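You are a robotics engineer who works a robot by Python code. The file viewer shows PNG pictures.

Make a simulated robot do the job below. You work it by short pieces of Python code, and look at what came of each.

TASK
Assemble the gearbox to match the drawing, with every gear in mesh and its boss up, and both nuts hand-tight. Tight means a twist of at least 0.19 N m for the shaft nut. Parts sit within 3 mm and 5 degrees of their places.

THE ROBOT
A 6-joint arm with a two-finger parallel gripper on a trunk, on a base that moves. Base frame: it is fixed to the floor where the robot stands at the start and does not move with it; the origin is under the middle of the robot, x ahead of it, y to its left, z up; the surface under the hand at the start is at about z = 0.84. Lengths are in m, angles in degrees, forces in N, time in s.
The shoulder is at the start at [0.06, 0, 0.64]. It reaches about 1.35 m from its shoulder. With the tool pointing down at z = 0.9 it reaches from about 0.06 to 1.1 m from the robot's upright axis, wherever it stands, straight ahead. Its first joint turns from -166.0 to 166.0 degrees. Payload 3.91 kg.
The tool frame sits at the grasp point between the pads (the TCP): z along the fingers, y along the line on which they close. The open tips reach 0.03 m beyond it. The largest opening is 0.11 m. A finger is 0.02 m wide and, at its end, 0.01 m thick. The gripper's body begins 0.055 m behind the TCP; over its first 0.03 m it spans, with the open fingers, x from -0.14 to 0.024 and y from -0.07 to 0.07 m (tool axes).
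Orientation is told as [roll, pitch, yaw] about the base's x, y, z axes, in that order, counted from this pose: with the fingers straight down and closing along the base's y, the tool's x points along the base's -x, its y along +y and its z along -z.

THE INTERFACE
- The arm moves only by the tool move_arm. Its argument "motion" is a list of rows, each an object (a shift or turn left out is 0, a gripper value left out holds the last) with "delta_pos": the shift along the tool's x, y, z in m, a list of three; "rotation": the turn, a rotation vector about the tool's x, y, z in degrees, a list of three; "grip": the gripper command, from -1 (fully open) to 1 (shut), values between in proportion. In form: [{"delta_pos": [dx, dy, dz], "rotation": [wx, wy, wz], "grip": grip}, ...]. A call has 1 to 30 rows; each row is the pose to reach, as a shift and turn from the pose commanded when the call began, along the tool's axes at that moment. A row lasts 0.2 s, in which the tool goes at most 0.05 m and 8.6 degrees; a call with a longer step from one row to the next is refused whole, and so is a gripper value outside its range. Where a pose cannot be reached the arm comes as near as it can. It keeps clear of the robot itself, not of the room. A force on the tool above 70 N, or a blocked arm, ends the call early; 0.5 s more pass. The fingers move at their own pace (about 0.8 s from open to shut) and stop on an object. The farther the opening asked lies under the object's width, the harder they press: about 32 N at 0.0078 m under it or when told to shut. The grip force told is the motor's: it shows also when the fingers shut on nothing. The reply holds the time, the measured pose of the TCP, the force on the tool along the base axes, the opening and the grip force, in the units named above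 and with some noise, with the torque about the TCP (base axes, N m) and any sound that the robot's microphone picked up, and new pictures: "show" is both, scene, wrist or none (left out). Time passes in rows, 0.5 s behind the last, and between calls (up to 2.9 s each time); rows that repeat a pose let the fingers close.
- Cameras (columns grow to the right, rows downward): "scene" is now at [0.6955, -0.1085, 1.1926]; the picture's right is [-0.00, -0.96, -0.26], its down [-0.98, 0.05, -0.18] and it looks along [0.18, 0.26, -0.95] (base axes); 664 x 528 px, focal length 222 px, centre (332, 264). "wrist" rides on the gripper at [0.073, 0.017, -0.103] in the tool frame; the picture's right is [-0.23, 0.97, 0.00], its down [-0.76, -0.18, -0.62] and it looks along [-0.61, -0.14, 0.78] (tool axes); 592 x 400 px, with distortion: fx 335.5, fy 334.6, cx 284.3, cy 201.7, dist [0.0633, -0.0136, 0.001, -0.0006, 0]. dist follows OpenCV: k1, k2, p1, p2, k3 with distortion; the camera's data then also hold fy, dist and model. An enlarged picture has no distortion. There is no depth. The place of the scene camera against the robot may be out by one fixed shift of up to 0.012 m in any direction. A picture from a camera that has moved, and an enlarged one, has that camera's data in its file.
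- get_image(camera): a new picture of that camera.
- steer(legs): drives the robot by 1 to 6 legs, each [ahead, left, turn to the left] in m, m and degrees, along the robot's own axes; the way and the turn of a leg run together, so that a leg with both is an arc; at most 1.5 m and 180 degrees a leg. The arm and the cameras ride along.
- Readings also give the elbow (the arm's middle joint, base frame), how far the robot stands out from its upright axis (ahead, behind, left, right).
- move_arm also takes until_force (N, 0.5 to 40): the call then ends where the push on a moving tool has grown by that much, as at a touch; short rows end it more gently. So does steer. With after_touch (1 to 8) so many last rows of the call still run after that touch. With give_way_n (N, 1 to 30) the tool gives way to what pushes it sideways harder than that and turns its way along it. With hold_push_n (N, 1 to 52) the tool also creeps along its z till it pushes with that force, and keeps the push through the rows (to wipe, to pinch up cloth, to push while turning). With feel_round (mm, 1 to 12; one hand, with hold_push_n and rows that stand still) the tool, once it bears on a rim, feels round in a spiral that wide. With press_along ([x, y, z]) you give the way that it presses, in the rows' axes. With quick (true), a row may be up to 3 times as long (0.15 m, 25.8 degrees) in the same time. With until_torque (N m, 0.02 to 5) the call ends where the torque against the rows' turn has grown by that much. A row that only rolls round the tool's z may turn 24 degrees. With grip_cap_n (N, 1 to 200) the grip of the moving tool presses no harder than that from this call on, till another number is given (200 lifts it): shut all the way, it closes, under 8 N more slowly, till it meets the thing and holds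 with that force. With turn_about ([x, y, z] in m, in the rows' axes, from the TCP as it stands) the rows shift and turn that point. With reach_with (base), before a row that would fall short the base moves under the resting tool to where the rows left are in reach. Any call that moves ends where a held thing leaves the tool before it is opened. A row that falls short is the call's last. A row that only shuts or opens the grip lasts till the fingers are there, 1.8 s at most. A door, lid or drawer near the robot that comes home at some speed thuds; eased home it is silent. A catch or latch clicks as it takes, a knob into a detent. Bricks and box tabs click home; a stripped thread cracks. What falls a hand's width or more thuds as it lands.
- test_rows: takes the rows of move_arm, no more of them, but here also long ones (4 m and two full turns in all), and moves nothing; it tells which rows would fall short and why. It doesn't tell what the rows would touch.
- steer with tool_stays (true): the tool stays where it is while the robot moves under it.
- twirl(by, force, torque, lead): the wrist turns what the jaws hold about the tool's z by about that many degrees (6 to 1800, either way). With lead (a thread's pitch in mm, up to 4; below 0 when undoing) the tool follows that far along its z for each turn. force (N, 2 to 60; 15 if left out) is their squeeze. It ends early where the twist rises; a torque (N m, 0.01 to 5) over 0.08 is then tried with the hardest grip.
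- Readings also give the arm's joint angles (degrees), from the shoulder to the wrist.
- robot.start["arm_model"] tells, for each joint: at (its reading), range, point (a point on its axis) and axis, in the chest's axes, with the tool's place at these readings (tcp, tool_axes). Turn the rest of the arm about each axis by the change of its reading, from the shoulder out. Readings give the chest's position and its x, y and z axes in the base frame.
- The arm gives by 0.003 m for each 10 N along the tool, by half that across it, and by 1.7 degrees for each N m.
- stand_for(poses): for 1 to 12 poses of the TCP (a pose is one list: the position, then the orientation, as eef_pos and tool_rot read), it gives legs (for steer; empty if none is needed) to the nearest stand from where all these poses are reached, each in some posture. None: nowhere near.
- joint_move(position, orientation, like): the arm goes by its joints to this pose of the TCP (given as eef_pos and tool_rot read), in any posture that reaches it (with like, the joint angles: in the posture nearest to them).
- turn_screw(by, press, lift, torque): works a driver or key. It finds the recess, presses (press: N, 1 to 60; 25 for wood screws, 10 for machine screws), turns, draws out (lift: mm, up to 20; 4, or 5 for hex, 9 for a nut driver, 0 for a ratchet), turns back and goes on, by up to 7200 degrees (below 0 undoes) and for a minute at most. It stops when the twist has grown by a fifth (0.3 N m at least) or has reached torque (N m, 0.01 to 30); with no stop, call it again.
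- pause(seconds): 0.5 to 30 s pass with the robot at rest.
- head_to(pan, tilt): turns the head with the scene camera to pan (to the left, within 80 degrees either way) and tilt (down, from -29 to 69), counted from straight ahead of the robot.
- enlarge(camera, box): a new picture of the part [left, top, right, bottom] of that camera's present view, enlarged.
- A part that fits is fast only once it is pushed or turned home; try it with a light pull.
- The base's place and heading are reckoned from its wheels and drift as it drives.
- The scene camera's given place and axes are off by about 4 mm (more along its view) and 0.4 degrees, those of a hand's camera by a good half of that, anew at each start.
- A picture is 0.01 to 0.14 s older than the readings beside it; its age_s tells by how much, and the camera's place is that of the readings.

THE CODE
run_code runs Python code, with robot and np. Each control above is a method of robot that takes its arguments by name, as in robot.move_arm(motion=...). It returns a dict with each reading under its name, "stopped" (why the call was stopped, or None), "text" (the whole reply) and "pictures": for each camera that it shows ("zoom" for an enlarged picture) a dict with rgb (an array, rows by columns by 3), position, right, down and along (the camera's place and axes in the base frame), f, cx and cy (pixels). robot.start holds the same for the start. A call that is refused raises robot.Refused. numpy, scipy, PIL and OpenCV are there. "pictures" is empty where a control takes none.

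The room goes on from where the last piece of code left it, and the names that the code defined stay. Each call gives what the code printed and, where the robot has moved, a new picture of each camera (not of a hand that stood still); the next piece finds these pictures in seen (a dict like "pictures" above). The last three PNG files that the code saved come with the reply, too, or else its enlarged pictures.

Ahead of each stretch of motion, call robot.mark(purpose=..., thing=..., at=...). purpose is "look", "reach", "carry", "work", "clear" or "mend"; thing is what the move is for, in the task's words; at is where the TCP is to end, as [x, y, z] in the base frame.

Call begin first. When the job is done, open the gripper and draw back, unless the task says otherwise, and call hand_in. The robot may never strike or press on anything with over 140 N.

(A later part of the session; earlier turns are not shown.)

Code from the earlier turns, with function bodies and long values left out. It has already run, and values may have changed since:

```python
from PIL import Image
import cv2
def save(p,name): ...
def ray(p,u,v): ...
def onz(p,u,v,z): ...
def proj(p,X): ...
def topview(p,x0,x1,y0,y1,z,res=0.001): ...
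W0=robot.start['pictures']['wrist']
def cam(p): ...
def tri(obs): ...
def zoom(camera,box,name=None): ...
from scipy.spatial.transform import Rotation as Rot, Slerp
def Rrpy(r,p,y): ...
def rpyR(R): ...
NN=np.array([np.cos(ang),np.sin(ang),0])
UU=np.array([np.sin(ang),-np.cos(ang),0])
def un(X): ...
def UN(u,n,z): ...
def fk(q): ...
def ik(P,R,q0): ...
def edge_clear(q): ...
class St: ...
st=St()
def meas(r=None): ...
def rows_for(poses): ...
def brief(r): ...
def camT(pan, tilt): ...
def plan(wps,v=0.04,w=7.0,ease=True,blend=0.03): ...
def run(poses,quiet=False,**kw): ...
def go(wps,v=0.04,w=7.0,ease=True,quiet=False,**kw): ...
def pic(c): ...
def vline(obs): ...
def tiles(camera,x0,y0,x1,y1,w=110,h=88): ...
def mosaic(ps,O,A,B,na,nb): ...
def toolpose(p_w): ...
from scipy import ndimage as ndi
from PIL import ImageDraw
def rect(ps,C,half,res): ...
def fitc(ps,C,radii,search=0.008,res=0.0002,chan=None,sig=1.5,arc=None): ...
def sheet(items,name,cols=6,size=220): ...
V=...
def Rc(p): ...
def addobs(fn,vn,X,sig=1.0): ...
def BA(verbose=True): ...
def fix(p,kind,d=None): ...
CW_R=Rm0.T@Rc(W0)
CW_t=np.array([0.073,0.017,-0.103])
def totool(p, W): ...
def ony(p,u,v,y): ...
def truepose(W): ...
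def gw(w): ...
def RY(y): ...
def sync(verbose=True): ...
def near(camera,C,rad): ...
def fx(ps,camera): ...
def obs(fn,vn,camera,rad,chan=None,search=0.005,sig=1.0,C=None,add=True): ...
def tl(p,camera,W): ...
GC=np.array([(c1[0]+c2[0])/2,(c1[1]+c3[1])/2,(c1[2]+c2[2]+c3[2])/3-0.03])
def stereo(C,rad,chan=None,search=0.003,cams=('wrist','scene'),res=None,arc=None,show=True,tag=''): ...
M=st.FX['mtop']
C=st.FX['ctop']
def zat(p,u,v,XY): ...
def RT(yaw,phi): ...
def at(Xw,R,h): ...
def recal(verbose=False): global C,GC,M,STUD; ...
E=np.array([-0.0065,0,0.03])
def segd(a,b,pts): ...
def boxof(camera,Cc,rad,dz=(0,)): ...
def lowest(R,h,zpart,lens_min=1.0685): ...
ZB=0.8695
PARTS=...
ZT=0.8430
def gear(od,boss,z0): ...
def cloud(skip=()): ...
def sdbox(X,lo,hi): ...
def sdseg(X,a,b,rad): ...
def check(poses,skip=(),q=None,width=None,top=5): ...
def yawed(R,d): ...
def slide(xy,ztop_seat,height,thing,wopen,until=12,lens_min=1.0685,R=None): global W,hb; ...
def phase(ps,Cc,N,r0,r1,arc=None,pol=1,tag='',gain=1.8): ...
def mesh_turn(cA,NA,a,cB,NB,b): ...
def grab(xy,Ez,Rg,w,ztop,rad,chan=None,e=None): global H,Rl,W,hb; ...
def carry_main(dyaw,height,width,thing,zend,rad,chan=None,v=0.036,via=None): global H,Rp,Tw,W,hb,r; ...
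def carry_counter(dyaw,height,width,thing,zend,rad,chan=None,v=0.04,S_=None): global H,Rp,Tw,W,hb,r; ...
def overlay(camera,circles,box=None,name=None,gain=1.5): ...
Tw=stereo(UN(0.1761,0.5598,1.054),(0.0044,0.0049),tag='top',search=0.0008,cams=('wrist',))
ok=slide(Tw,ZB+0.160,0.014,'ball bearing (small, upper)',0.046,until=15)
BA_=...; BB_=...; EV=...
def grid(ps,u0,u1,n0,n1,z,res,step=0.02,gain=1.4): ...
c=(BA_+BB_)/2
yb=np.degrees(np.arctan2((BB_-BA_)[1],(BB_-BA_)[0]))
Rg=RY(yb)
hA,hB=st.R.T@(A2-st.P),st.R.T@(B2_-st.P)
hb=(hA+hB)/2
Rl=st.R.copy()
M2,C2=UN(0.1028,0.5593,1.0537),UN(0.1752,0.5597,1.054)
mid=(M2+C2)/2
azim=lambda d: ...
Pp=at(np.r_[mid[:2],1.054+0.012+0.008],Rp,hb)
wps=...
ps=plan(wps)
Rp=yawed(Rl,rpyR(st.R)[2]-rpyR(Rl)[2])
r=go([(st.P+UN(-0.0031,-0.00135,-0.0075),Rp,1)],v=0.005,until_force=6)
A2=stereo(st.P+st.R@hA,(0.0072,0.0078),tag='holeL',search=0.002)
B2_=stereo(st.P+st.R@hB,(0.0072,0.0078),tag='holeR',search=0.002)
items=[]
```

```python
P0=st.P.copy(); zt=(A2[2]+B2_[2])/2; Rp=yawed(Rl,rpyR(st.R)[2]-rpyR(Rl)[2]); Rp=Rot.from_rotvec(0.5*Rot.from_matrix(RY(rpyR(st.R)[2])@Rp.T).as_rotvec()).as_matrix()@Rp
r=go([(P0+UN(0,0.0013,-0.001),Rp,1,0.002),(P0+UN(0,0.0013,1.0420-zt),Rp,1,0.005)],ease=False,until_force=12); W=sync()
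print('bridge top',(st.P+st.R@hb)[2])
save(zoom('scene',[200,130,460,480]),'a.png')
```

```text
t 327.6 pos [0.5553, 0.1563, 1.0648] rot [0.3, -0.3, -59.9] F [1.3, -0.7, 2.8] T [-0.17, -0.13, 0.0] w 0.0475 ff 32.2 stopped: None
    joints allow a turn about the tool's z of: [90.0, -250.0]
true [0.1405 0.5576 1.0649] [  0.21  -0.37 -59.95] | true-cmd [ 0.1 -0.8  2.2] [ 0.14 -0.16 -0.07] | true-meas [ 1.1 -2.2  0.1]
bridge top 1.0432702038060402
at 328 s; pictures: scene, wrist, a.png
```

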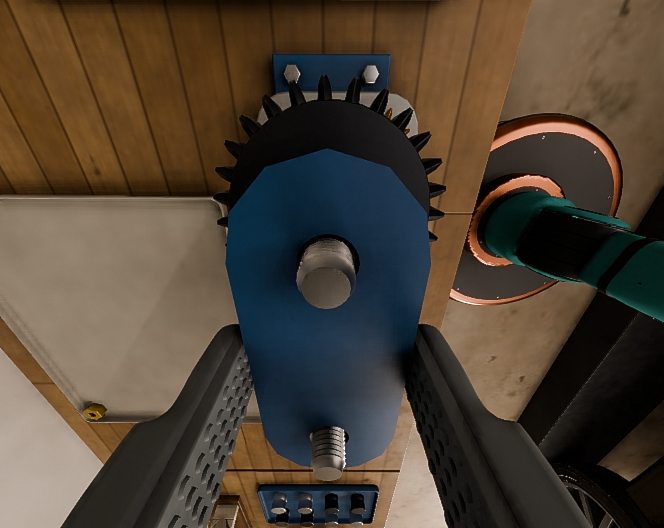

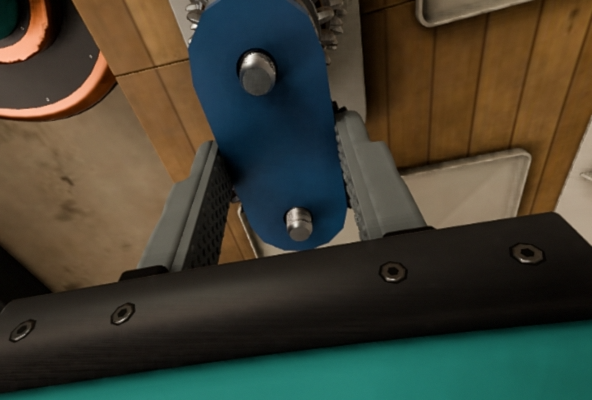

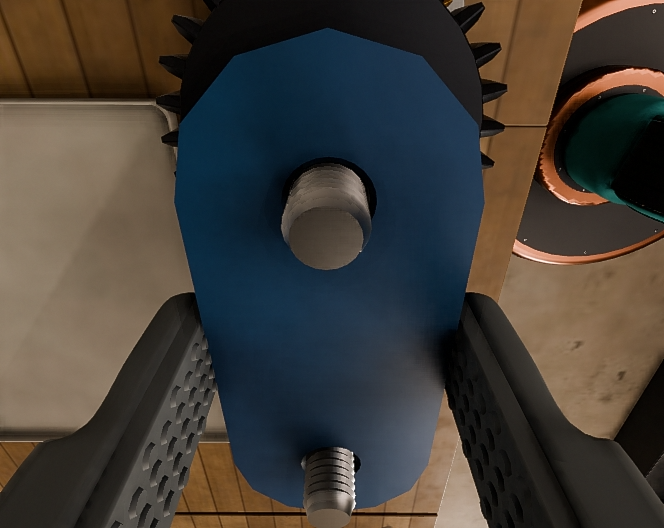

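```python
items=[]
Mt=stereo(M2,(0.0044,0.0049),tag='M',search=0.003); Ct=stereo(C2,(0.0044,0.0049),tag='C',search=0.003); items=[]
ps_=fx(near('scene',Mt-[0,0,0.005],0.012),'scene')
# unwrap the thread's near side
zs=np.arange(1.058,1.038,-0.00004); d=ps_[1]['position']-Mt; d[2]=0; d/=np.linalg.norm(d); e=np.array([-d[1],d[0],0])
ths=np.radians(np.arange(-75,75,0.4)); X=np.array([[np.r_[(Mt+0.006*(np.cos(t)*d+np.sin(t)*e))[:2],z] for t in ths] for z in zs])
uv=proj(ps_[1],X.reshape(-1,3)).reshape(len(zs),len(ths),2).astype(np.float32)
im=cv2.remap(np.asarray(ps_[1]['rgb']).astype(np.uint8),uv[...,0],uv[...,1],cv2.INTER_CUBIC); im=Image.fromarray(np.clip(im*1.6,0,255).astype(np.uint8)); dd=ImageDraw.Draw(im)
for z in np.arange(1.040,1.058,0.002): y=(1.058-z)/0.00004; dd.line([0,y,12,y],fill=(0,255,255)); dd.text((14,y-5),f'{z:.3f}',fill=(0,255,255))
im.save('b.png')
grid(fix(V['W6'],'W6'),0.55,0.60,0.48,0.53,0.8555,0.0001,step=0.01).save('a.png')
save(ps_[1],'c.png')
```

```text
M [0.0991 0.5593 1.0526] wrist:[-0.1  0.7] r4.6 scene:[ 1.1 -0.6] r4.8
C [0.176  0.5589 1.0553] wrist:[-0.  -0.2] r4.7 scene:[0.  0.2] r4.5
at 328 s; pictures: b.png, a.png, c.png
```

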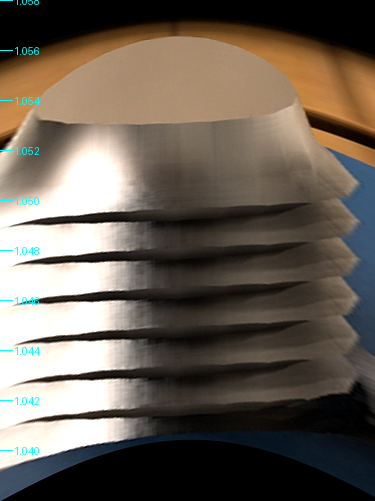

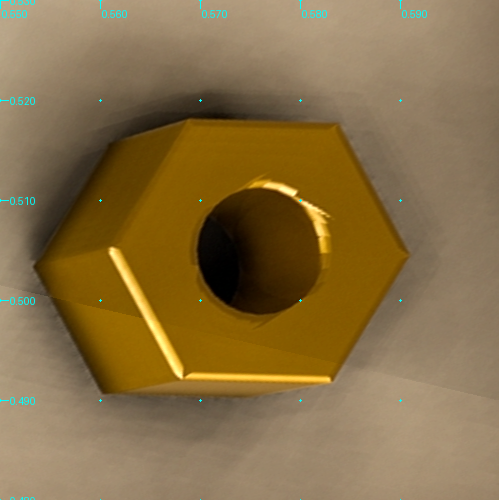

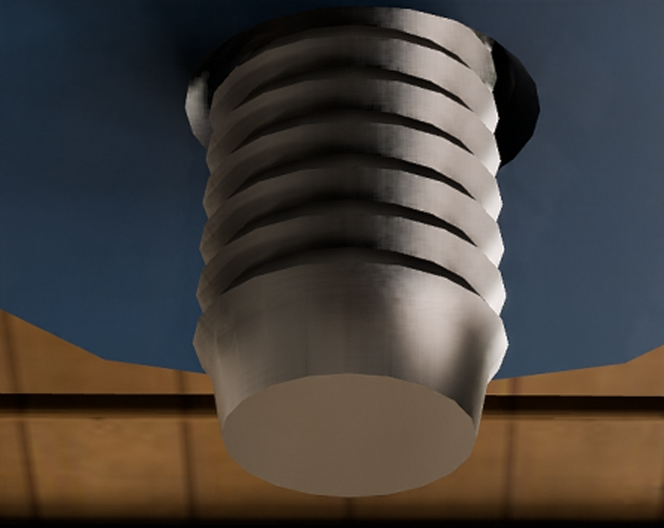

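```python
robot.mark(purpose='clear',thing='bridge plate',at=(st.P+[0,0,0.03]).tolist())
r=run([(st.P,st.R,gw(0.058))]); W=sync()
for k,t in (('br1',0),('br3',0.5),('br2',1)): PARTS[k]=(M+(C-M)*t,[(.024,1.0305,1.0425)])
c=UN(0.5745,0.5053,0.8555); Rg=RY(-61.3)
wps=[(st.P+[0,0,0.04],st.R,gw(0.058)),(at(UN(0.26,0.545,1.07),Rg,EV),Rg,gw(0.05)),(at(UN(0.53,0.51,0.94),Rg,EV),Rg,gw(0.036)),(at(np.r_[c[:2],0.895],Rg,EV),Rg,gw(0.036)),(at(np.r_[c[:2],0.872],Rg,EV),Rg,gw(0.036),0.025)]
ps=plan(wps,v=0.042); m=check(ps); items=[]
def hexfit(ps,Cc,tag='',search=0.004):
    """centre and corner angle (bench deg) of the nut's top face"""
    res=0.0001; half=0.021; im=rect(ps,Cc,half,res).astype(float); n=im.shape[0]; c0=(n-1)/2
    g=40*np.log(im.mean(2)+12)+60*(im[...,0]-im[...,2])/(im.sum(2)+20)
    gx=ndi.gaussian_filter(g,1.5,order=(0,1)); gy=ndi.gaussian_filter(g,1.5,order=(1,0)); t=np.linspace(-0.0062,0.0062,25)/res
    def sc(x):
        tot=0
        for k in range(6):
            a=np.radians(x[2]+30+60*k); nx,ny=np.cos(a),-np.sin(a); best=0
            for rr in (0.0124,0.0127,0.013):
                X=x[0]+rr/res*nx-t*ny; Y=x[1]+rr/res*ny+t*nx
                best=max(best,np.sqrt(abs((ndi.map_coordinates(gx,[Y,X],order=1)*nx+ndi.map_coordinates(gy,[Y,X],order=1)*ny).mean())))
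            tot+=best
        return tot
    s=search/res; best=max(((c0+a,c0+b,t_) for a in np.arange(-s,s+1,5) for b in np.arange(-s,s+1,5) for t_ in np.arange(-30,30,4)),key=sc)
    for d,e in ((2,1.5),(0.7,0.5)):
        best=max(((best[0]+a*d,best[1]+b*d,best[2]+t_*e) for a in range(-2,3) for b in range(-2,3) for t_ in range(-2,3)),key=sc)
    X=np.array(Cc,float)+UU*(best[0]-c0)*res-NN*(best[1]-c0)*res
    vis=Image.fromarray(np.clip(im*1.5,0,255).astype(np.uint8)); d=ImageDraw.Draw(vis); a=np.radians(best[2]+60*np.arange(7))
    d.line(list(zip(best[0]+0.0147/res*np.cos(a),best[1]-0.0147/res*np.sin(a))),fill=(0,255,0)); d.ellipse([best[0]-2,best[1]-2,best[0]+2,best[1]+2],fill=(0,255,255))
    items.append((tag,vis)); print(tag,un(X),'corner',round(best[2],1)); return X,best[2]
def hexstereo(Cc,tag='',search=0.004):
    pics={k:fx(near(k,Cc,0.024),k) for k in ('wrist','scene')}; Cc=np.array(Cc,float)
    for it in range(2):
        A=np.zeros((3,3)); b=np.zeros(3); an=[]
        if it: del items[-2:]
        for k in pics:
            X,a=hexfit(pics[k],Cc,tag+' '+k,search if it==0 else 0.001); o=pics[k][0]['position']; d=(X-o)/np.linalg.norm(X-o); M_=np.eye(3)-np.outer(d,d); A+=M_; b+=M_@o; an.append(a)
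        Cc=np.linalg.solve(A,b)
    print(tag,un(Cc)); return Cc,np.degrees(np.angle(np.exp(6j*np.radians(an)).mean()))/6
if m>0.003:
    robot.mark(purpose='reach',thing='nut (left shaft)',at=at(np.r_[c[:2],0.846],Rg,EV).tolist())
    r=run(ps); W=sync()
    N1,an1=hexstereo(c,'nut1'); sheet(items,'a.png',cols=2,size=420)
```

```text
t 328.9 pos [0.556, 0.1559, 1.064] rot [0.2, -0.4, -59.9] F [0.0, 0.0, 0.0] T [0.01, -0.02, 0.0] w 0.0577 ff 0.1 stopped: None
    mean force: [0.02, -0.45, 0.8] | joints allow a turn about the tool's z of: [90.0, -250.0]
true [0.1394 0.559  1.0635] [  0.12  -0.41 -60.08] | true-cmd [-1.   1.4 -1.3] [-0.08 -0.03 -0.13] | true-meas [-0.6 -1.2 -0.5]
15 rows; finger-br3 7mm@0, finger-nut1 17mm@14, finger-shaftC 24mm@2, finger-br2 40mm@3, head-shaftC 68mm@0 {'edge': 0.3, 'err': 0.0, 'j6': 92.695, 'j7': 77.693, 'headz': 0.933}
t 333.0 pos [0.7238, -0.2467, 0.8974] rot [0.2, 0.6, -60.9] F [0.8, 0.4, 0.1] T [-0.01, -0.01, 0.01] w 0.0356 ff 0.2 stopped: None
    joints allow a turn about the tool's z of: [130.0, -210.0]
true [0.5732 0.5063 0.8994] [  0.09   0.58 -60.97] | true-cmd [-1.3  1.  -2.6] [0.09 0.58 0.33] | true-meas [ 0.3 -0.2  2. ]
nut1 wrist [0.5764 0.5046 0.8555] corner -2.0
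nut1 scene [0.5757 0.5038 0.8555] corner -1.5
nut1 wrist [0.5761 0.5049 0.856 ] corner -2.0
nut1 scene [0.5762 0.5044 0.856 ] corner -1.5
nut1 [0.5762 0.5046 0.8558]
at 333 s; pictures: scene, wrist, a.png
```

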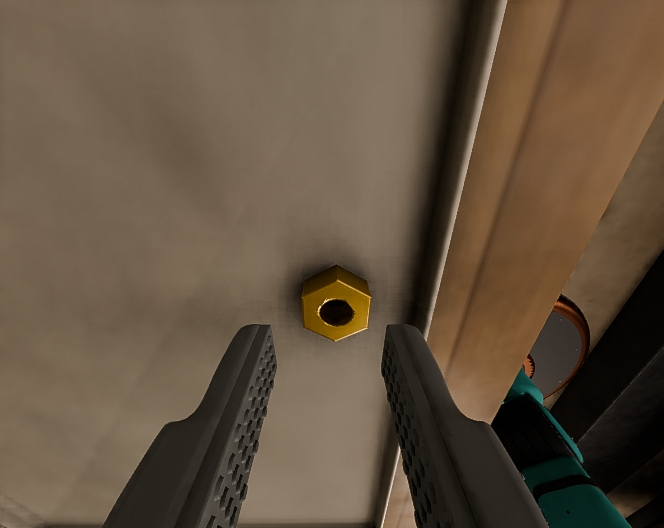

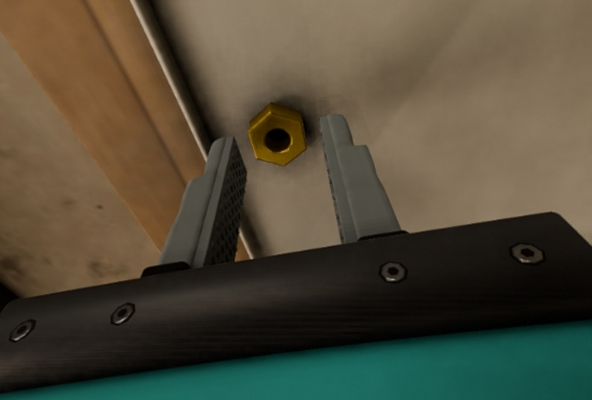

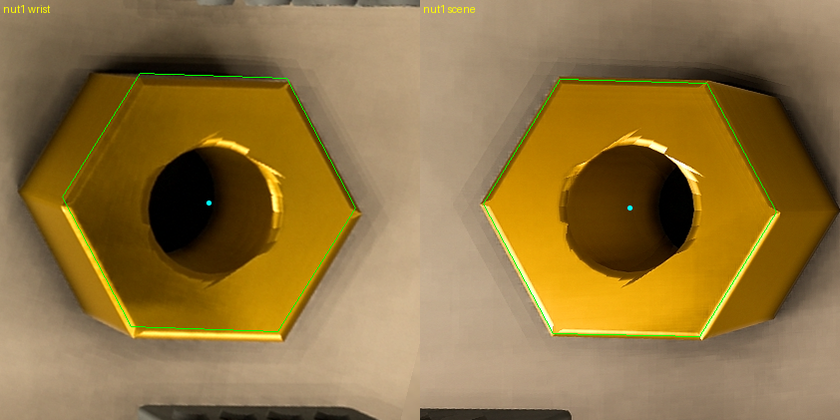

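```python
Rg=RY(-60.3+an1); items=[]
r=go([(at(np.r_[N1[:2],0.8462],Rg,EV),Rg,gw(0.036))],v=0.01,until_force=5,quiet=True); W=sync()
Nn,_=hexstereo(N1,'nut1',search=0.002); off=st.R.T@(Nn-st.P); print('offset',off*1000)
if abs(off[0])>0.0012:
    r=go([(st.P+st.R@[off[0],0,0],st.R,gw(0.036))],quiet=True); W=sync()
r=run([(st.P,st.R,1)]); W=sync(); items=[]
Nn,_=hexstereo(st.P+st.R@[0,0,0.0205],'held',search=0.002); hb=st.R.T@(Nn-st.P); print('in hand',hb*1000)
del PARTS['nut1']
Rp=RY(30); Pp=at(np.r_[M2[:2],1.054+0.012+0.030],Rp,hb)
wps=[(st.P+[0,0,0.035],st.R,1,0.025),(at(UN(0.38,0.53,1.04),RY(-25),hb),RY(-25),1),(at(UN(0.24,0.55,1.10),RY(10),hb),RY(10),1),(Pp,Rp,1,0.03)]
ps=plan(wps)
if 0.023<r['width']<0.028 and check(ps,width=0.026)>0.003:
    robot.mark(purpose='carry',thing='nut (left shaft)',at=at(np.r_[M2[:2],1.063],Rp,hb).tolist())
    r=run(ps); W=sync()
    Nn,_=hexstereo(st.P+st.R@hb,'held',search=0.0015); print('in hand',st.R.T@(Nn-st.P)*1000)
    Mt=stereo(M2,(0.0044,0.0049),tag='M',search=0.003,cams=('scene',)); Ct=stereo(C2,(0.0044,0.0049),tag='C',search=0.003)
sheet(items,'a.png',cols=4,size=330)
```

```text
true [0.5764 0.5052 0.8759] [  0.14  -0.33 -61.95] | true-cmd [ 0.2  0.5 -0.3] [ 0.14 -0.33  0.1 ] | true-meas [ 1.2 -2.   0.6]
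nut1 wrist [0.5757 0.5046 0.8558] corner -1.5
nut1 scene [0.5765 0.5039 0.8558] corner -1.0
nut1 wrist [0.5753 0.5041 0.8553] corner -1.5
nut1 scene [0.5761 0.5038 0.8553] corner -1.5
nut1 [0.5755 0.5039 0.8548]
offset [ 0.95078639 -1.2985341  21.08262995]
t 335.0 pos [0.7259, -0.2484, 0.8752] rot [0.1, -0.2, -61.9] F [-0.1, 0.2, 1.4] T [0.01, 0.08, 0.0] w 0.0253 ff 32.4 stopped: None
    mean force: [0.05, 0.0, 1.01] | joints allow a turn about the tool's z of: [130.0, -210.0]
true [0.5766 0.5054 0.8759] [  0.1   -0.22 -61.94] | true-cmd [ 0.2  0.3 -0. ] [-0.04  0.12  0.01] | true-meas [ 1.2 -2.   0.7]
held wrist [0.5765 0.5061 0.8554] corner -2.5
held scene [0.5757 0.5054 0.8554] corner -2.0
held wrist [0.5761 0.5065 0.8557] corner -2.5
held scene [0.576  0.5053 0.8557] corner -2.0
held [0.5761 0.5058 0.8557]
in hand [ 0.62530681  0.36290839 20.15072577]
19 rows; finger-rimR 14mm@0, finger-shaftM 32mm@17, finger-shaftC 34mm@16, finger-br2 52mm@12, head-rimR 60mm@0 {'edge': 0.299, 'err': 0.0, 'j6': 94.592, 'j7': 41.361, 'headz': 0.915}
t 339.9 pos [0.5402, 0.1893, 1.1163] rot [0.1, 0.4, 29.7] F [0.3, -0.4, 0.2] T [0.02, -0.03, 0.01] w 0.0253 ff 32.6 stopped: None
    joints allow a turn about the tool's z of: [180.0, -160.0]
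true [0.1035 0.5632 1.1156] [-1.000e-02  1.400e-01  2.963e+01] | true-cmd [ 0.4  3.3 -0.6] [-0.01  0.14 -0.37] | true-meas [ 0.3  0.2 -0.7]
held wrist [0.103  0.5626 1.0954] corner -30.5
held scene [0.1028 0.5626 1.0954] corner -30.0
held wrist [0.1031 0.5626 1.0954] corner -30.5
held scene [0.1025 0.5624 1.0954] corner -30.0
held [0.1028 0.5625 1.0955]
in hand [ 0.64591025  0.72857053 20.02303223]
M [0.1035 0.5587 1.0537] scene:[0. 0.] r4.7
C [0.1757 0.5596 1.0545] wrist:[0.1 0. ] r4.7 scene:[-0.1  0. ] r4.7
at 340 s; pictures: scene, wrist, a.png
```

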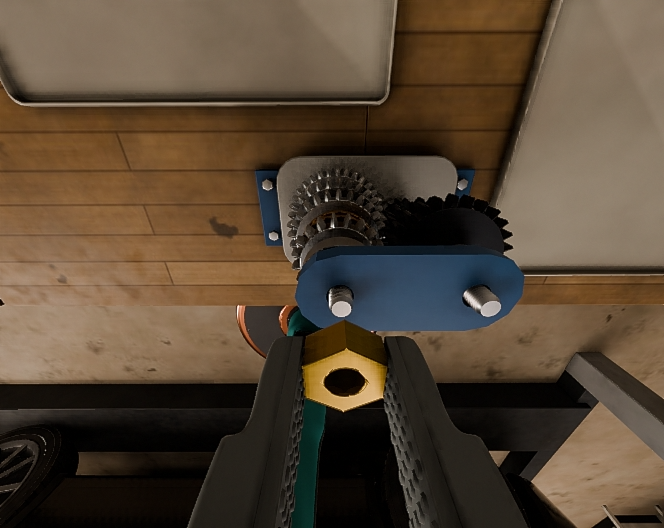

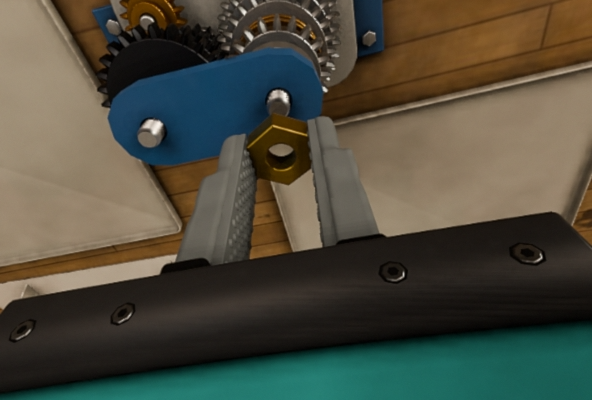

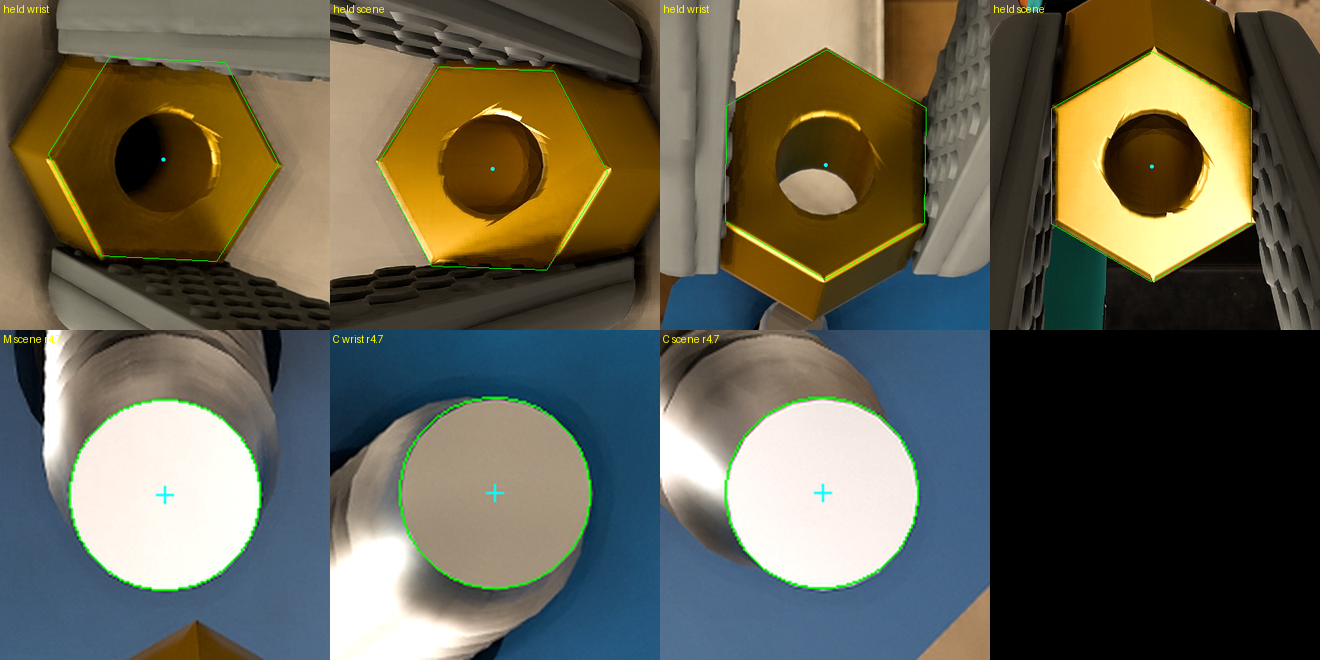

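```python
items=[]; hb=st.R.T@(Nn-st.P)
Mt=stereo(M2,(0.0044,0.0049),tag='M',search=0.003); dMC=Mt-Ct; print(un(dMC))
Rp=RY(30)
r=go([(at(np.r_[Mt[:2],Mt[2]+0.012+0.002],Rp,hb),Rp,1)],v=0.01); W=sync()
Ct2=stereo(Ct,(0.0044,0.0049),tag='C',search=0.003); Mt2=Ct2+dMC
Nn=st.P+st.R@hb; print('nut - tip',un(Nn-Mt2)*1000)
sheet(items,'a.png',cols=4,size=300)
```

```text
M [0.1027 0.5582 1.053 ] wrist:[-0.8 -0. ] r4.7 scene:[ 0.8 -0.1] r4.7
[-0.0729 -0.0014 -0.0014]
t 341.3 pos [0.5369, 0.1873, 1.088] rot [0.1, -0.2, 30.1] F [-1.1, -0.6, -0.2] T [-0.01, 0.0, 0.0] w 0.0253 ff 32.1 stopped: None
    joints allow a turn about the tool's z of: [180.0, -160.0]
true [0.1033 0.5604 1.0879] [ 0.08 -0.16 30.09] | true-cmd [-0.2  1.5  0.9] [ 0.08 -0.16  0.09] | true-meas [-0.   1.2 -0.1]
C [0.1742 0.5611 1.055 ] wrist:[0.3 0.2] r4.7 scene:[-0.4  0.1] r4.6
nut - tip [ 1.3  0.  14.3]
at 341 s; pictures: scene, wrist, a.png
```

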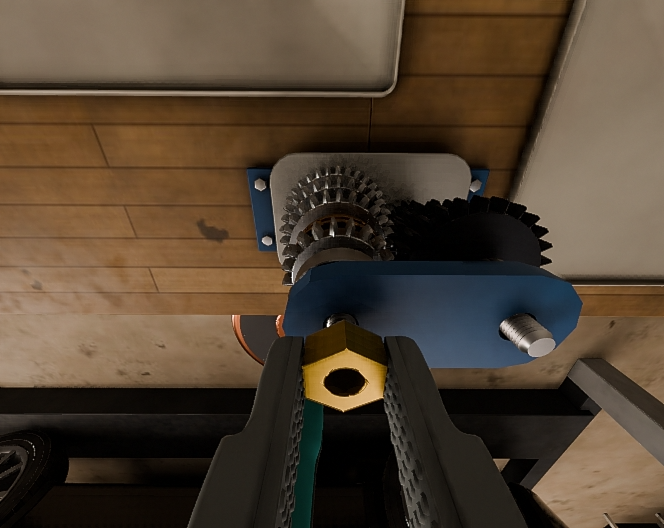

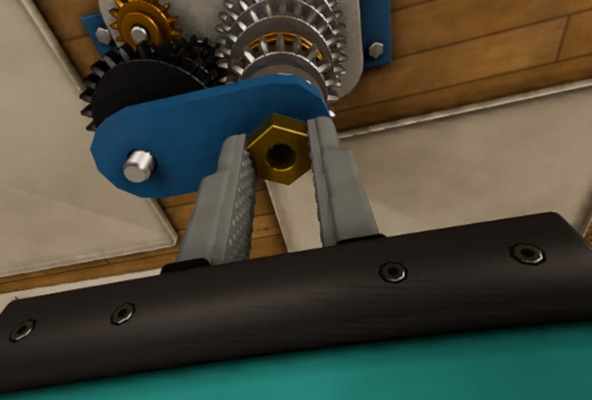

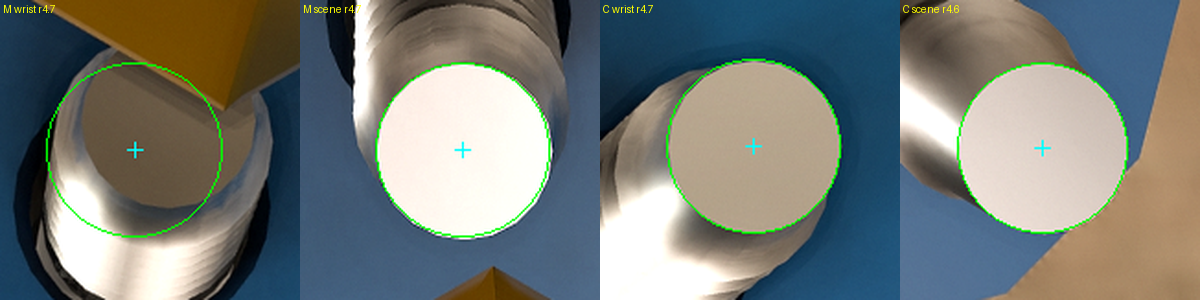

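```python
Mt2=Ct2+UN(-0.0722,-0.0005,0)
r=go([(at(np.r_[Mt2[:2],Mt2[2]+0.0125],Rp,hb),Rp,1,0.002),(at(np.r_[Mt2[:2],Mt2[2]+0.005],Rp,hb),Rp,1,0.0012)],ease=False,until_force=4); W=sync(); items=[]
Ct3=stereo(Ct2,(0.0044,0.0049),tag='C',search=0.003); Mt3=Ct3+UN(-0.0722,-0.0005,0)
Nn,an=hexstereo(st.P+st.R@hb,'held',search=0.0015); print('nut - tip',un(Nn-Mt3)*1000,'in hand',st.R.T@(Nn-st.P)*1000)
sheet(items,'a.png',cols=4,size=300)
save(zoom('scene',[280,290,410,420]),'b.png')
```

```text
t 343.4 pos [0.538, 0.1883, 1.081] rot [0.1, -0.2, 30.1] F [-0.8, -1.0, 0.5] T [-0.02, 0.01, 0.01] w 0.0253 ff 32.1 stopped: stopped in row 7: the force on the tool changed by as much as was asked; the commanded pose now lies on the row's line, as far along as the tool got
    joints allow a turn about the tool's z of: [180.0, -160.0] | stopped in row 7: the force on the tool changed by as much as was asked; the commanded pose now lies on the row's line, as far along as the tool got
true [0.1041 0.5603 1.0817] [-0.04 -0.05 30.22] | true-cmd [ 1.1 -0.3  0.7] [-0.14  0.15  0.12] | true-meas [ 1.1 -0.3  0.7]
C [0.1752 0.5601 1.0547] wrist:[0.2 0.1] r4.7 scene:[-0.3  0.1] r4.7
held wrist [0.1036 0.5597 1.0617] corner -30.5
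held scene [0.1031 0.5592 1.0617] corner -29.5
held wrist [0.1036 0.5595 1.0619] corner -30.5
held scene [0.103  0.5596 1.0619] corner -30.0
held [0.1033 0.5595 1.0619]
nut - tip [ 0.3 -0.   7.2] in hand [ 0.73641034  0.75212037 19.80007802]
at 343 s; pictures: scene, wrist, a.png, b.png
```

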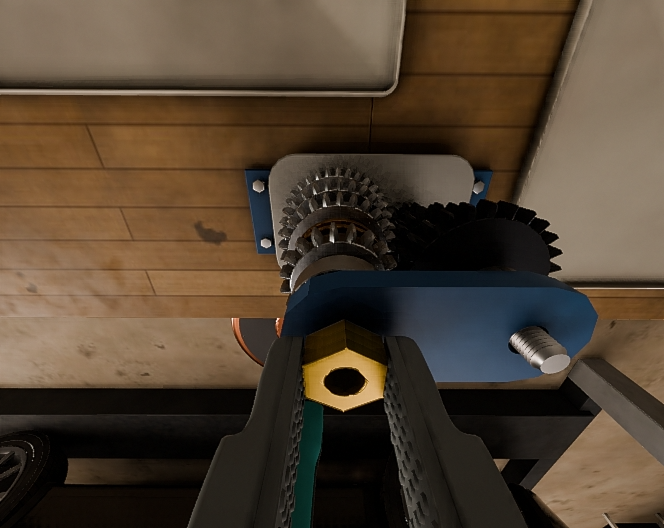

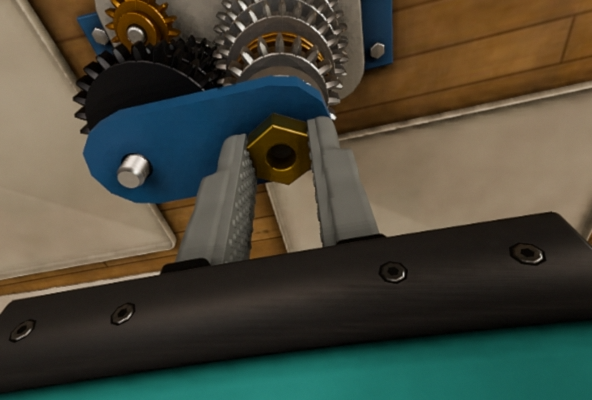

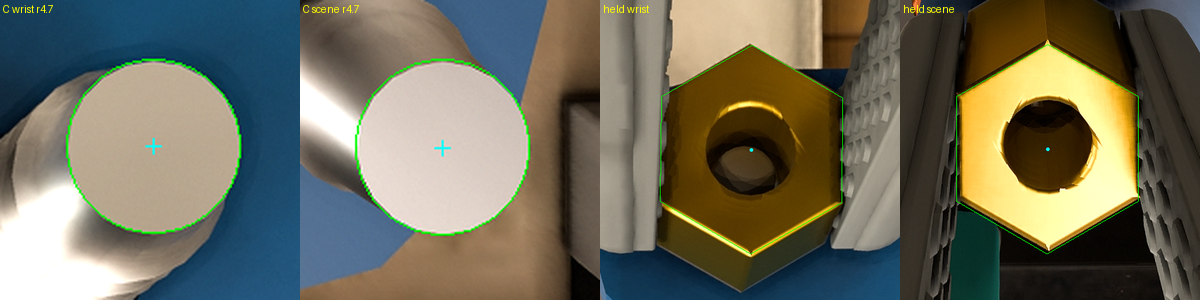

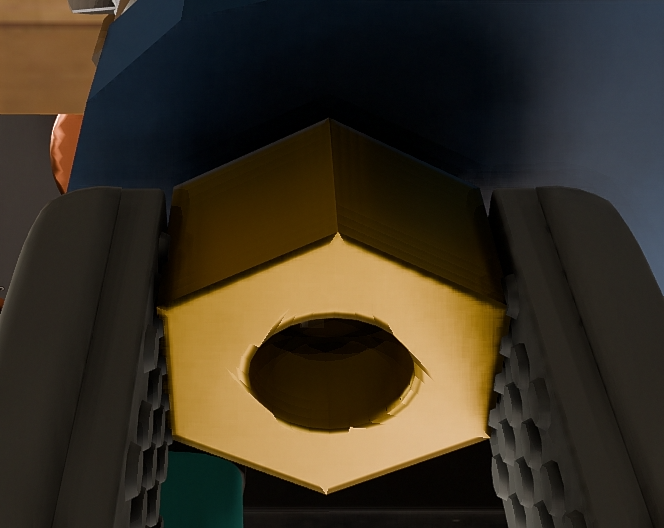

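```python
robot.mark(purpose='work',thing='nut (left shaft)',at=(st.P-[0,0,0.007]).tolist())
r=robot.twirl(by=540,force=15,lead=1.5); st.last=r; print(r['text'])
st.grip=gw(r['width']); W=sync(); items=[]
Ct3=stereo(Ct3,(0.0044,0.0049),tag='C',search=0.003); Mt3=Ct3+UN(-0.0722,-0.0005,0)
Nn,an=hexstereo(Mt3+[0,0,0.0055],'nut',search=0.0015); print('nut - tip',un(Nn-Mt3)*1000,'in hand',st.R.T@(Nn-st.P)*1000)
sheet(items,'a.png',cols=4,size=300)
```

```text
clock: 379.5
eef_pos: [0.5385, 0.1878, 1.0792]
tool_rot: [-0.1, 0.7, 29.8]
wrist_force: [-0.2, -0.5, -0.2]
mean force: [-0.59, -0.02, 0.51]
torque: [0.0, 0.0, -0.02]
width: 0.0405
finger_force: 0.0
joint angles: [-21.6, -7.7, 0.0, 97.0, -0.2, 91.3, -8.1]
elbow: [0.0305, -0.0111, 1.2317]
robot x, y, heading: [-0.0008, -0.0033, 0.2]
stands out: [0.653, 0.305, 0.305, 0.305]
chest position: [0.0618, 0.0004, 0.6389]
chest axes: [[1.0, 0.0, -0.0023], [0.0, 1.0, -0.0005], [0.0023, 0.0005, 1.0]]
head pan, tilt: [-0.1, 26.1]
fingers rolled: 540.0
strokes: 5
true [0.1041 0.5612 1.0806] [-0.21  0.61 29.67] | true-cmd [ 0.   0.9 -1.1] [-0.17  0.66 -0.55] | true-meas [0.4 0.4 1.4]
C [0.1749 0.5606 1.0554] wrist:[0.7 0.4] r4.7 scene:[-1.   0.3] r4.6
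nut wrist [0.1034 0.5601 1.0609] corner -30.0
nut scene [0.103  0.5616 1.0609] corner -30.0
nut wrist [0.1035 0.5606 1.0602] corner -30.0
nut scene [0.1033 0.5605 1.0602] corner -30.5
nut [0.1034 0.5606 1.0602]
nut - tip [0.8 0.5 4.8] in hand [ 0.42833169  0.70133678 20.39686524]
at 380 s; pictures: scene, wrist, a.png
```

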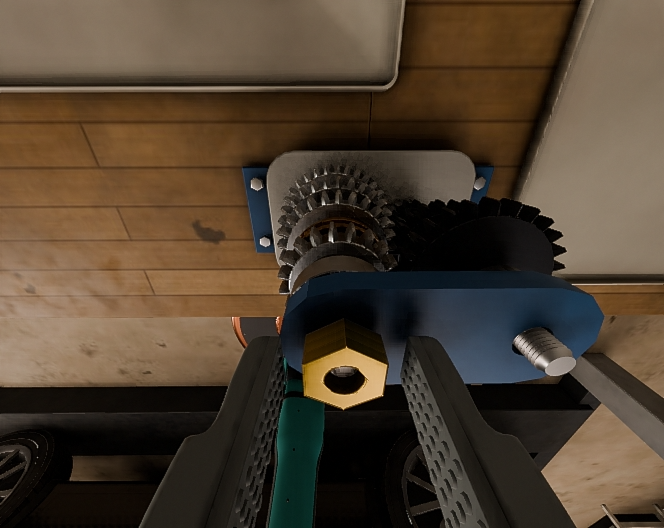

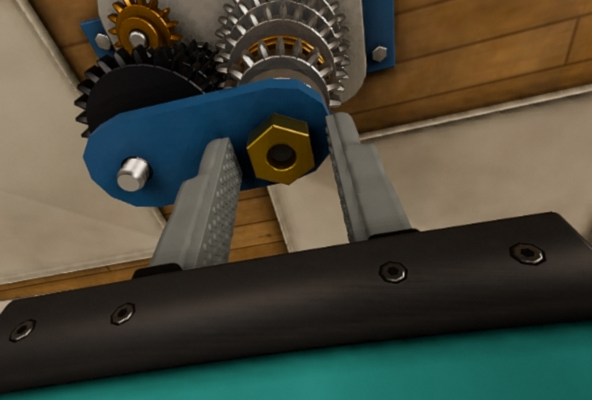

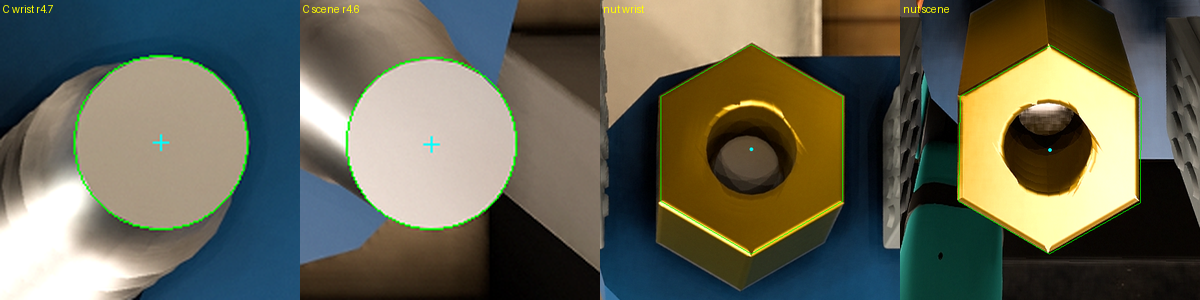

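```python
r=robot.twirl(by=1500,force=15,lead=1.5,torque=0.30); st.last=r; print(r['text'])
st.grip=gw(r['width']); W=sync(); items=[]
save(pic('scene'),'b.png')
```

```text
clock: 444.3
eef_pos: [0.5362, 0.1892, 1.075]
tool_rot: [-0.5, 0.1, 10.5]
wrist_force: [-0.9, 0.6, -0.3]
mean force: [0.02, -0.36, 0.12]
torque: [0.01, -0.03, -0.03]
width: 0.0401
finger_force: 0.1
joint angles: [-21.8, -7.9, 0.0, 97.6, -0.4, 90.5, 11.3]
elbow: [0.0253, -0.0101, 1.2307]
robot x, y, heading: [-0.0008, -0.0033, 0.2]
stands out: [0.654, 0.305, 0.305, 0.305]
chest position: [0.0617, 0.0004, 0.6389]
chest axes: [[1.0, 0.0, -0.0022], [0.0, 1.0, -0.0005], [0.0022, 0.0005, 1.0]]
head pan, tilt: [-0.1, 26.1]
fingers rolled: 903.0
strokes: 8
stopped: the twist at the wrist rose to the torque asked for
true [0.1039 0.5597 1.0757] [-0.67  0.12 10.37] | true-cmd [-0.1 -1.5 -4.9] [ -0.46  -0.5  -19.3 ] | true-meas [2.6 0.2 0.7]
at 444 s; pictures: scene, wrist, b.png
```

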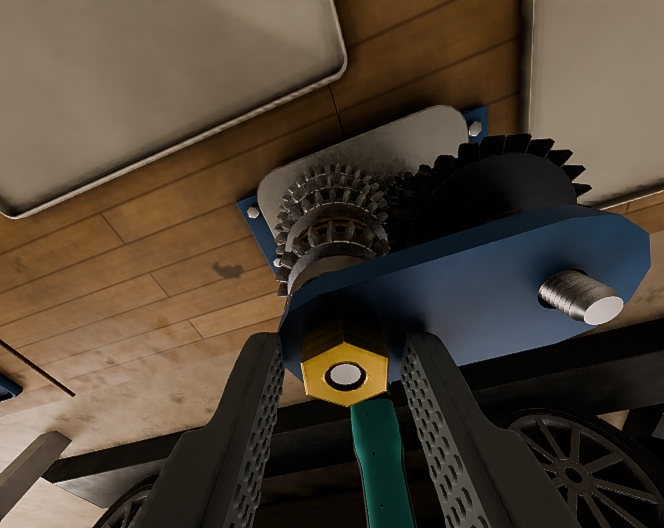

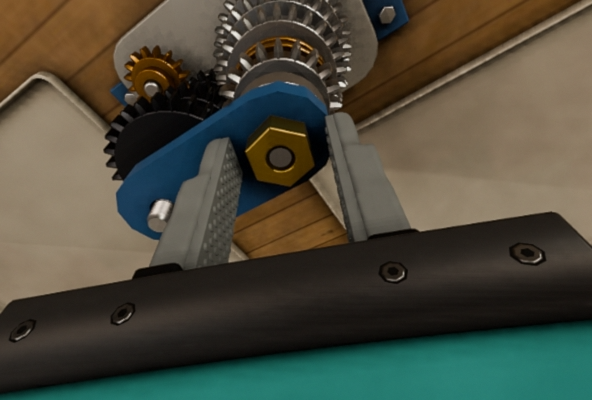

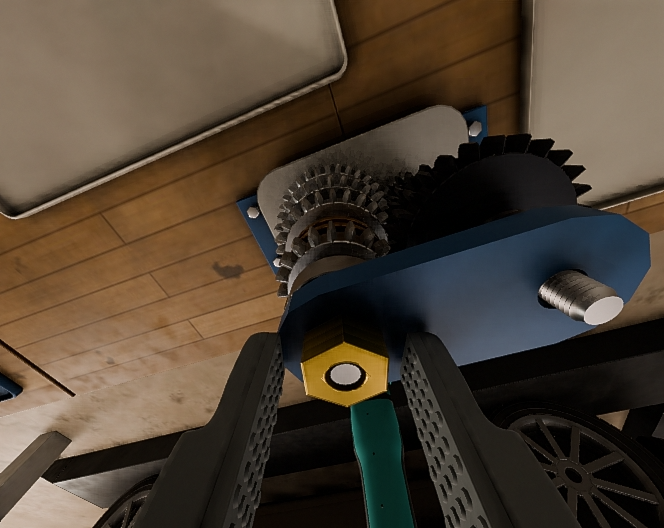

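```python
items=[]
Mt=stereo(UN(0.1033,0.5595,1.0545),(0.0044,0.0049),tag='M',search=0.002)
Nn,an=hexstereo(Mt+[0,0,0.001],'nut',search=0.0015); print('nut - tip',un(Nn-Mt)*1000, an)
sheet(items,'a.png',cols=4,size=300)
a=np.radians(an+60*np.arange(6)); cs=[(np.r_[Nn[:2],z]+0.0148*(UU*np.cos(t)+NN*np.sin(t)),0.0002) for t in a for z in (Nn[2],Nn[2]-0.012)]
overlay('scene',cs,boxof('scene',Nn,0.02,(0,-0.014)),'b.png',gain=2.5); overlay('wrist',cs,boxof('wrist',Nn,0.02,(0,-0.014)),'c.png',gain=2.5)
```

```text
M [0.1036 0.5597 1.0549] wrist:[ 0.3 -0.1] r4.7 scene:[-0.2  0.1] r4.6
nut wrist [0.104  0.5596 1.0559] corner 14.5
nut scene [0.1031 0.5596 1.0559] corner 14.5
nut wrist [0.1039 0.5595 1.0561] corner 14.5
nut scene [0.1032 0.5597 1.0561] corner 14.5
nut [0.1036 0.5596 1.0562]
nut - tip [-0.1 -0.1  1.3] 14.500000000000002
at 444 s; pictures: a.png, b.png, c.png
```

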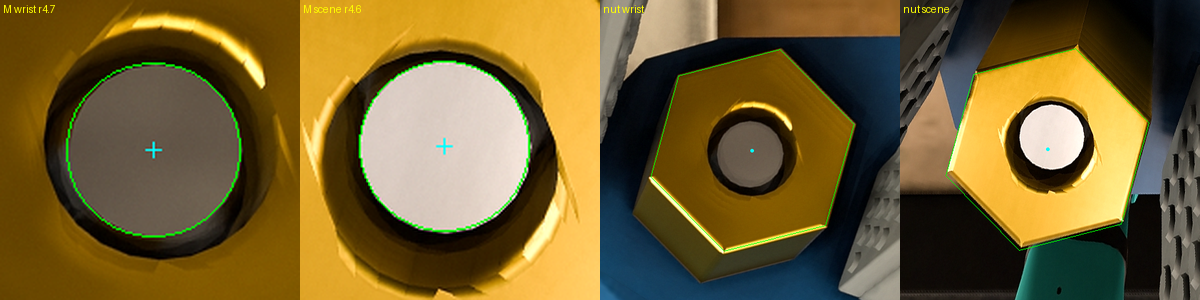

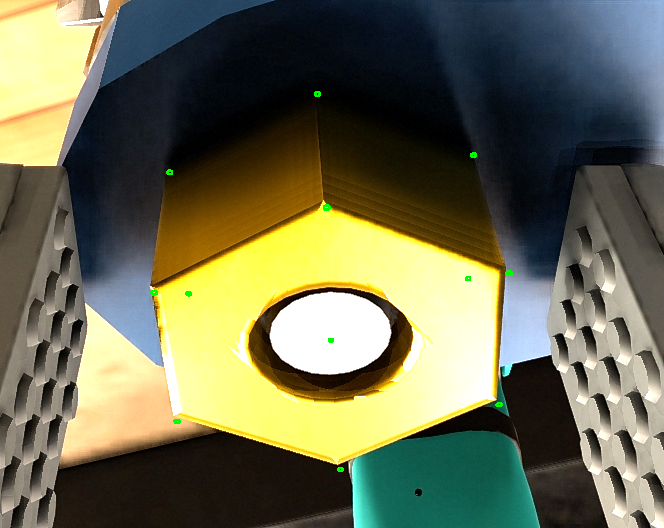

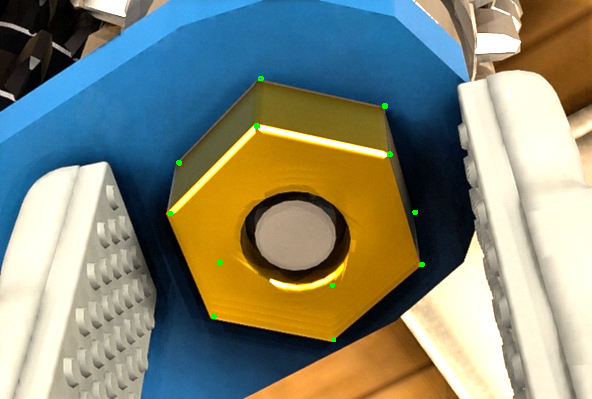

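```python
pw=fx([pic('wrist')]+tiles('wrist',90,60,350,260,w=100,h=68),'wrist'); psn=fx([pic('scene')]+tiles('scene',270,190,664,420),'scene')
ims=[]
for z in (1.0425,1.0445):
    a=grid(pw,0.07,0.21,0.525,0.595,z,0.0002,step=0.01,gain=2.2); b=grid(psn,0.07,0.21,0.525,0.595,z,0.0002,step=0.01,gain=2.2); ims+=[a,b]
S=Image.new('RGB',(a.width*2,a.height*2))
for i,x in enumerate(ims): S.paste(x,((i//2)*a.width,(i%2)*a.height))
S.save('a.png')
```

```text
at 444 s; pictures: a.png
```

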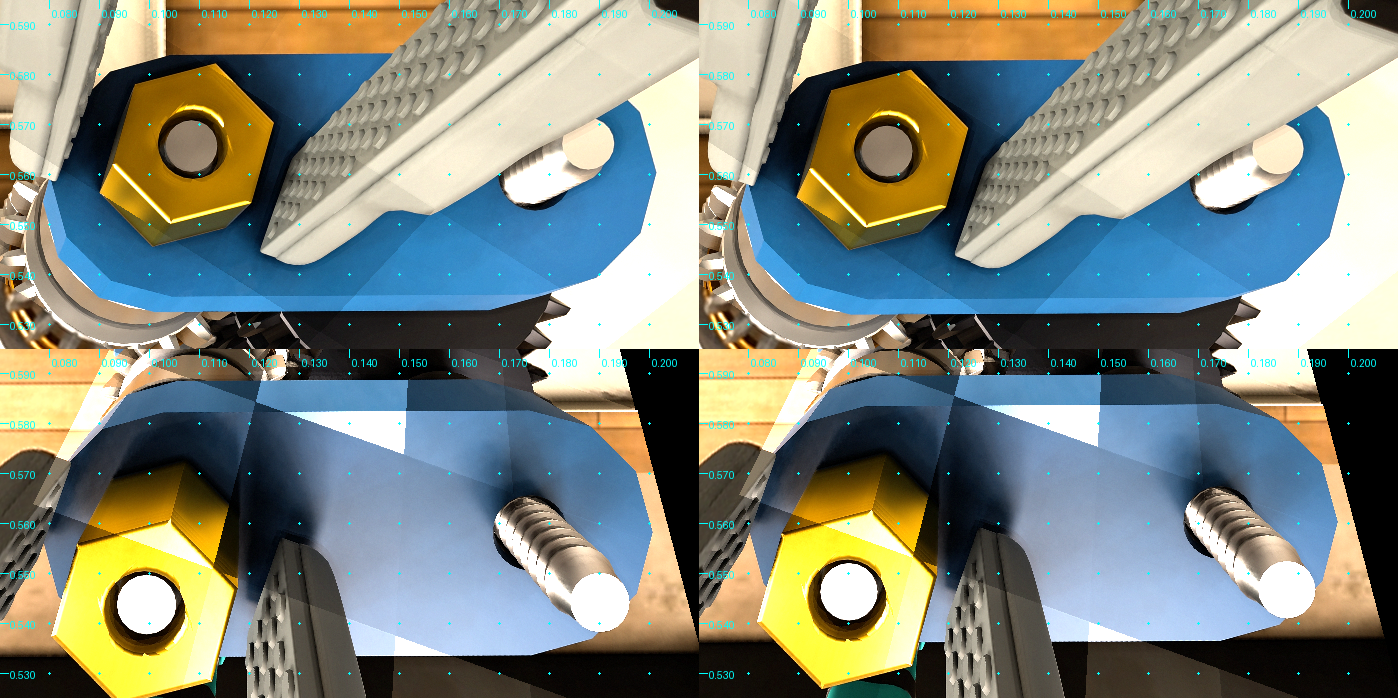

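```python
import os,glob
fs=sorted(os.listdir('.')); print(len(fs),fs[:12])
for f in fs:
    if f[:3] in('233','234','235','236','237','238','239','240','241','242','243'): print(f,Image.open(f).info if f.endswith('png') else '')
```

```text
15 ['.link', '.mark', '.new', '.shown', 'a.png', 'b.png', 'c.png', 'drawing.png', 'now.json', 'pics', 'printed.txt', 'top.png']
at 444 s; pictures: none, as the robot has not moved
```

```python
def wcam(Pt,Rt):
    R=Rt@CW_R; q=dict(W0); q.update(position=Pt+Rt@(CW_t-GC),right=R[:,0],down=R[:,1],along=R[:,2]); return fx(q,'wrist')
wc=wcam(UN(-0.1678,0.902,0.9245),Rrpy(-1.04,33.57,-75.52))
N2=UN(-0.2142,0.9765,0.8555)
for u,v in [(401,12),(416,38),(402,65),(371,68),(357,43),(371,14)]:
    X=onz(wc,u,v,0.8555); d=un(X-N2); print(un(X),round(np.degrees(np.arctan2(d[1],d[0]))%60,1))
for z in (0.850,0.855):
    print(z,[un(onz(wc,u,v,z))[:2] for u,v in [(424,0),(519,212),(0,197),(365,2)]])
for yaw in (-15,-45,-75,-105):
    Rg=RY(yaw); check([(at(np.r_[N2[:2],0.85],Rg,EV),Rg,gw(0.032))],skip=('nut2',))
```

```text
[-0.2229  0.9882  0.8555] 6.6
[-0.2075  0.9897  0.8555] 3.1
[-0.1985  0.9784  0.8555] 6.9
[-0.2048  0.9638  0.8555] 6.5
[-0.22    0.9625  0.8555] 7.5
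[-0.2296  0.9747  0.8555] 6.7
0.85 [array([-0.2241,  1.0024]), array([-0.1003,  1.0019]), array([-0.2413,  0.7207]), array([-0.2384,  0.9758])]
0.855 [array([-0.2227,  1.0003]), array([-0.1019,  0.9999]), array([-0.2394,  0.7257]), array([-0.2366,  0.9745])]
1 rows; finger-rimL -3mm@0, head-wall 29mm@0, rail-rimL 80mm@0, body-wall 93mm@0, fore-wall 114mm@0 {'edge': 0.12, 'err': 0.0, 'j6': 86.396, 'j7': 59.457, 'headz': 0.911}
1 rows; finger-rimL -4mm@0, head-rimL 56mm@0, rail-rimL 80mm@0, body-wall 95mm@0, fore-wall 114mm@0 {'edge': 0.12, 'err': 0.0, 'j6': 86.394, 'j7': 89.456, 'headz': 0.911}
1 rows; finger-rimL -4mm@0, head-rimL 56mm@0, rail-rimL 80mm@0, cam-wall 88mm@0, body-wall 95mm@0 {'edge': 0.12, 'err': 0.0, 'j6': 86.392, 'j7': 119.456, 'headz': 0.911}
1 rows; finger-rimL -2mm@0, cam-wall 53mm@0, head-rimL 68mm@0, rail-rimL 80mm@0, body-wall 93mm@0 {'edge': 0.12, 'err': 0.0, 'j6': 86.39, 'j7': 149.456, 'headz': 0.911}
at 444 s; pictures: none, as the robot has not moved
```

```python
PARTS['nut1']=(M,[(.015,1.0435,1.0555)]); PARTS['nut2']=(UN(-0.214,0.9762,0),[(.015,ZT,ZT+.0125)])
c=PARTS['nut2'][0]; Rg=RY(-113.8)
robot.mark(purpose='reach',thing='nut (right shaft)',at=at(np.r_[c[:2],0.851],Rg,EV).tolist())
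wps=[(st.P+[0,0,0.03],st.R,gw(0.04)),(at(UN(-0.02,0.72,1.06),RY(-45),EV),RY(-45),gw(0.036)),(at(UN(-0.19,0.945,0.95),RY(-108),EV),RY(-108),gw(0.032)),(at(np.r_[c[:2],0.90],Rg,EV),Rg,gw(0.032)),(at(np.r_[c[:2],0.872],Rg,EV),Rg,gw(0.032),0.025)]
ps=plan(wps,v=0.042,w=8); m=check(ps); items=[]
if m>0.003:
    r=run(ps); W=sync()
    N2,an2=hexstereo(np.r_[c[:2],0.8555],'nut2')
    pw=fx(near('wrist',N2,0.04),'wrist'); psn=fx(near('scene',N2,0.04),'scene')
    ims=[grid(p,-0.25,-0.19,0.95,1.01,z,0.00015,step=0.01,gain=1.6) for z in (0.850,0.854) for p in (pw,psn)]
    S=Image.new('RGB',(1600,400))
    for i,x in enumerate(ims): S.paste(x,(i*400,0))
    S.save('b.png'); sheet(items,'a.png',cols=2,size=300)
```

```text
20 rows; finger-nut1 5mm@0, finger-nut2 17mm@19, cam-wall 49mm@19, finger-br1 52mm@4, head-rimL 81mm@19 {'edge': 0.119, 'err': 0.0, 'j6': 93.42, 'j7': 158.249, 'headz': 0.933}
t 448.8 pos [0.7407, 0.6727, 0.9032] rot [-0.3, -0.1, -113.9] F [-0.5, -0.3, -0.2] T [-0.01, -0.07, -0.03] w 0.0319 ff 0.0 stopped: None
    joints allow a turn about the tool's z of: [10.0, -330.0]
true [-0.2173  0.9758  0.9035] [-4.8000e-01 -1.0000e-01 -1.1386e+02] | true-cmd [-3.3 -0.4  1.5] [-0.48 -0.1  -0.06] | true-meas [ 0.  -0.9  0.3]
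nut2 wrist [-0.2148  0.9769  0.8555] corner 7.5
nut2 scene [-0.2144  0.9757  0.8555] corner 7.5
nut2 wrist [-0.2146  0.9766  0.8545] corner 7.5
nut2 scene [-0.2147  0.9762  0.8545] corner 7.5
nut2 [-0.2146  0.9764  0.8543]
at 449 s; pictures: scene, wrist, b.png, a.png
```

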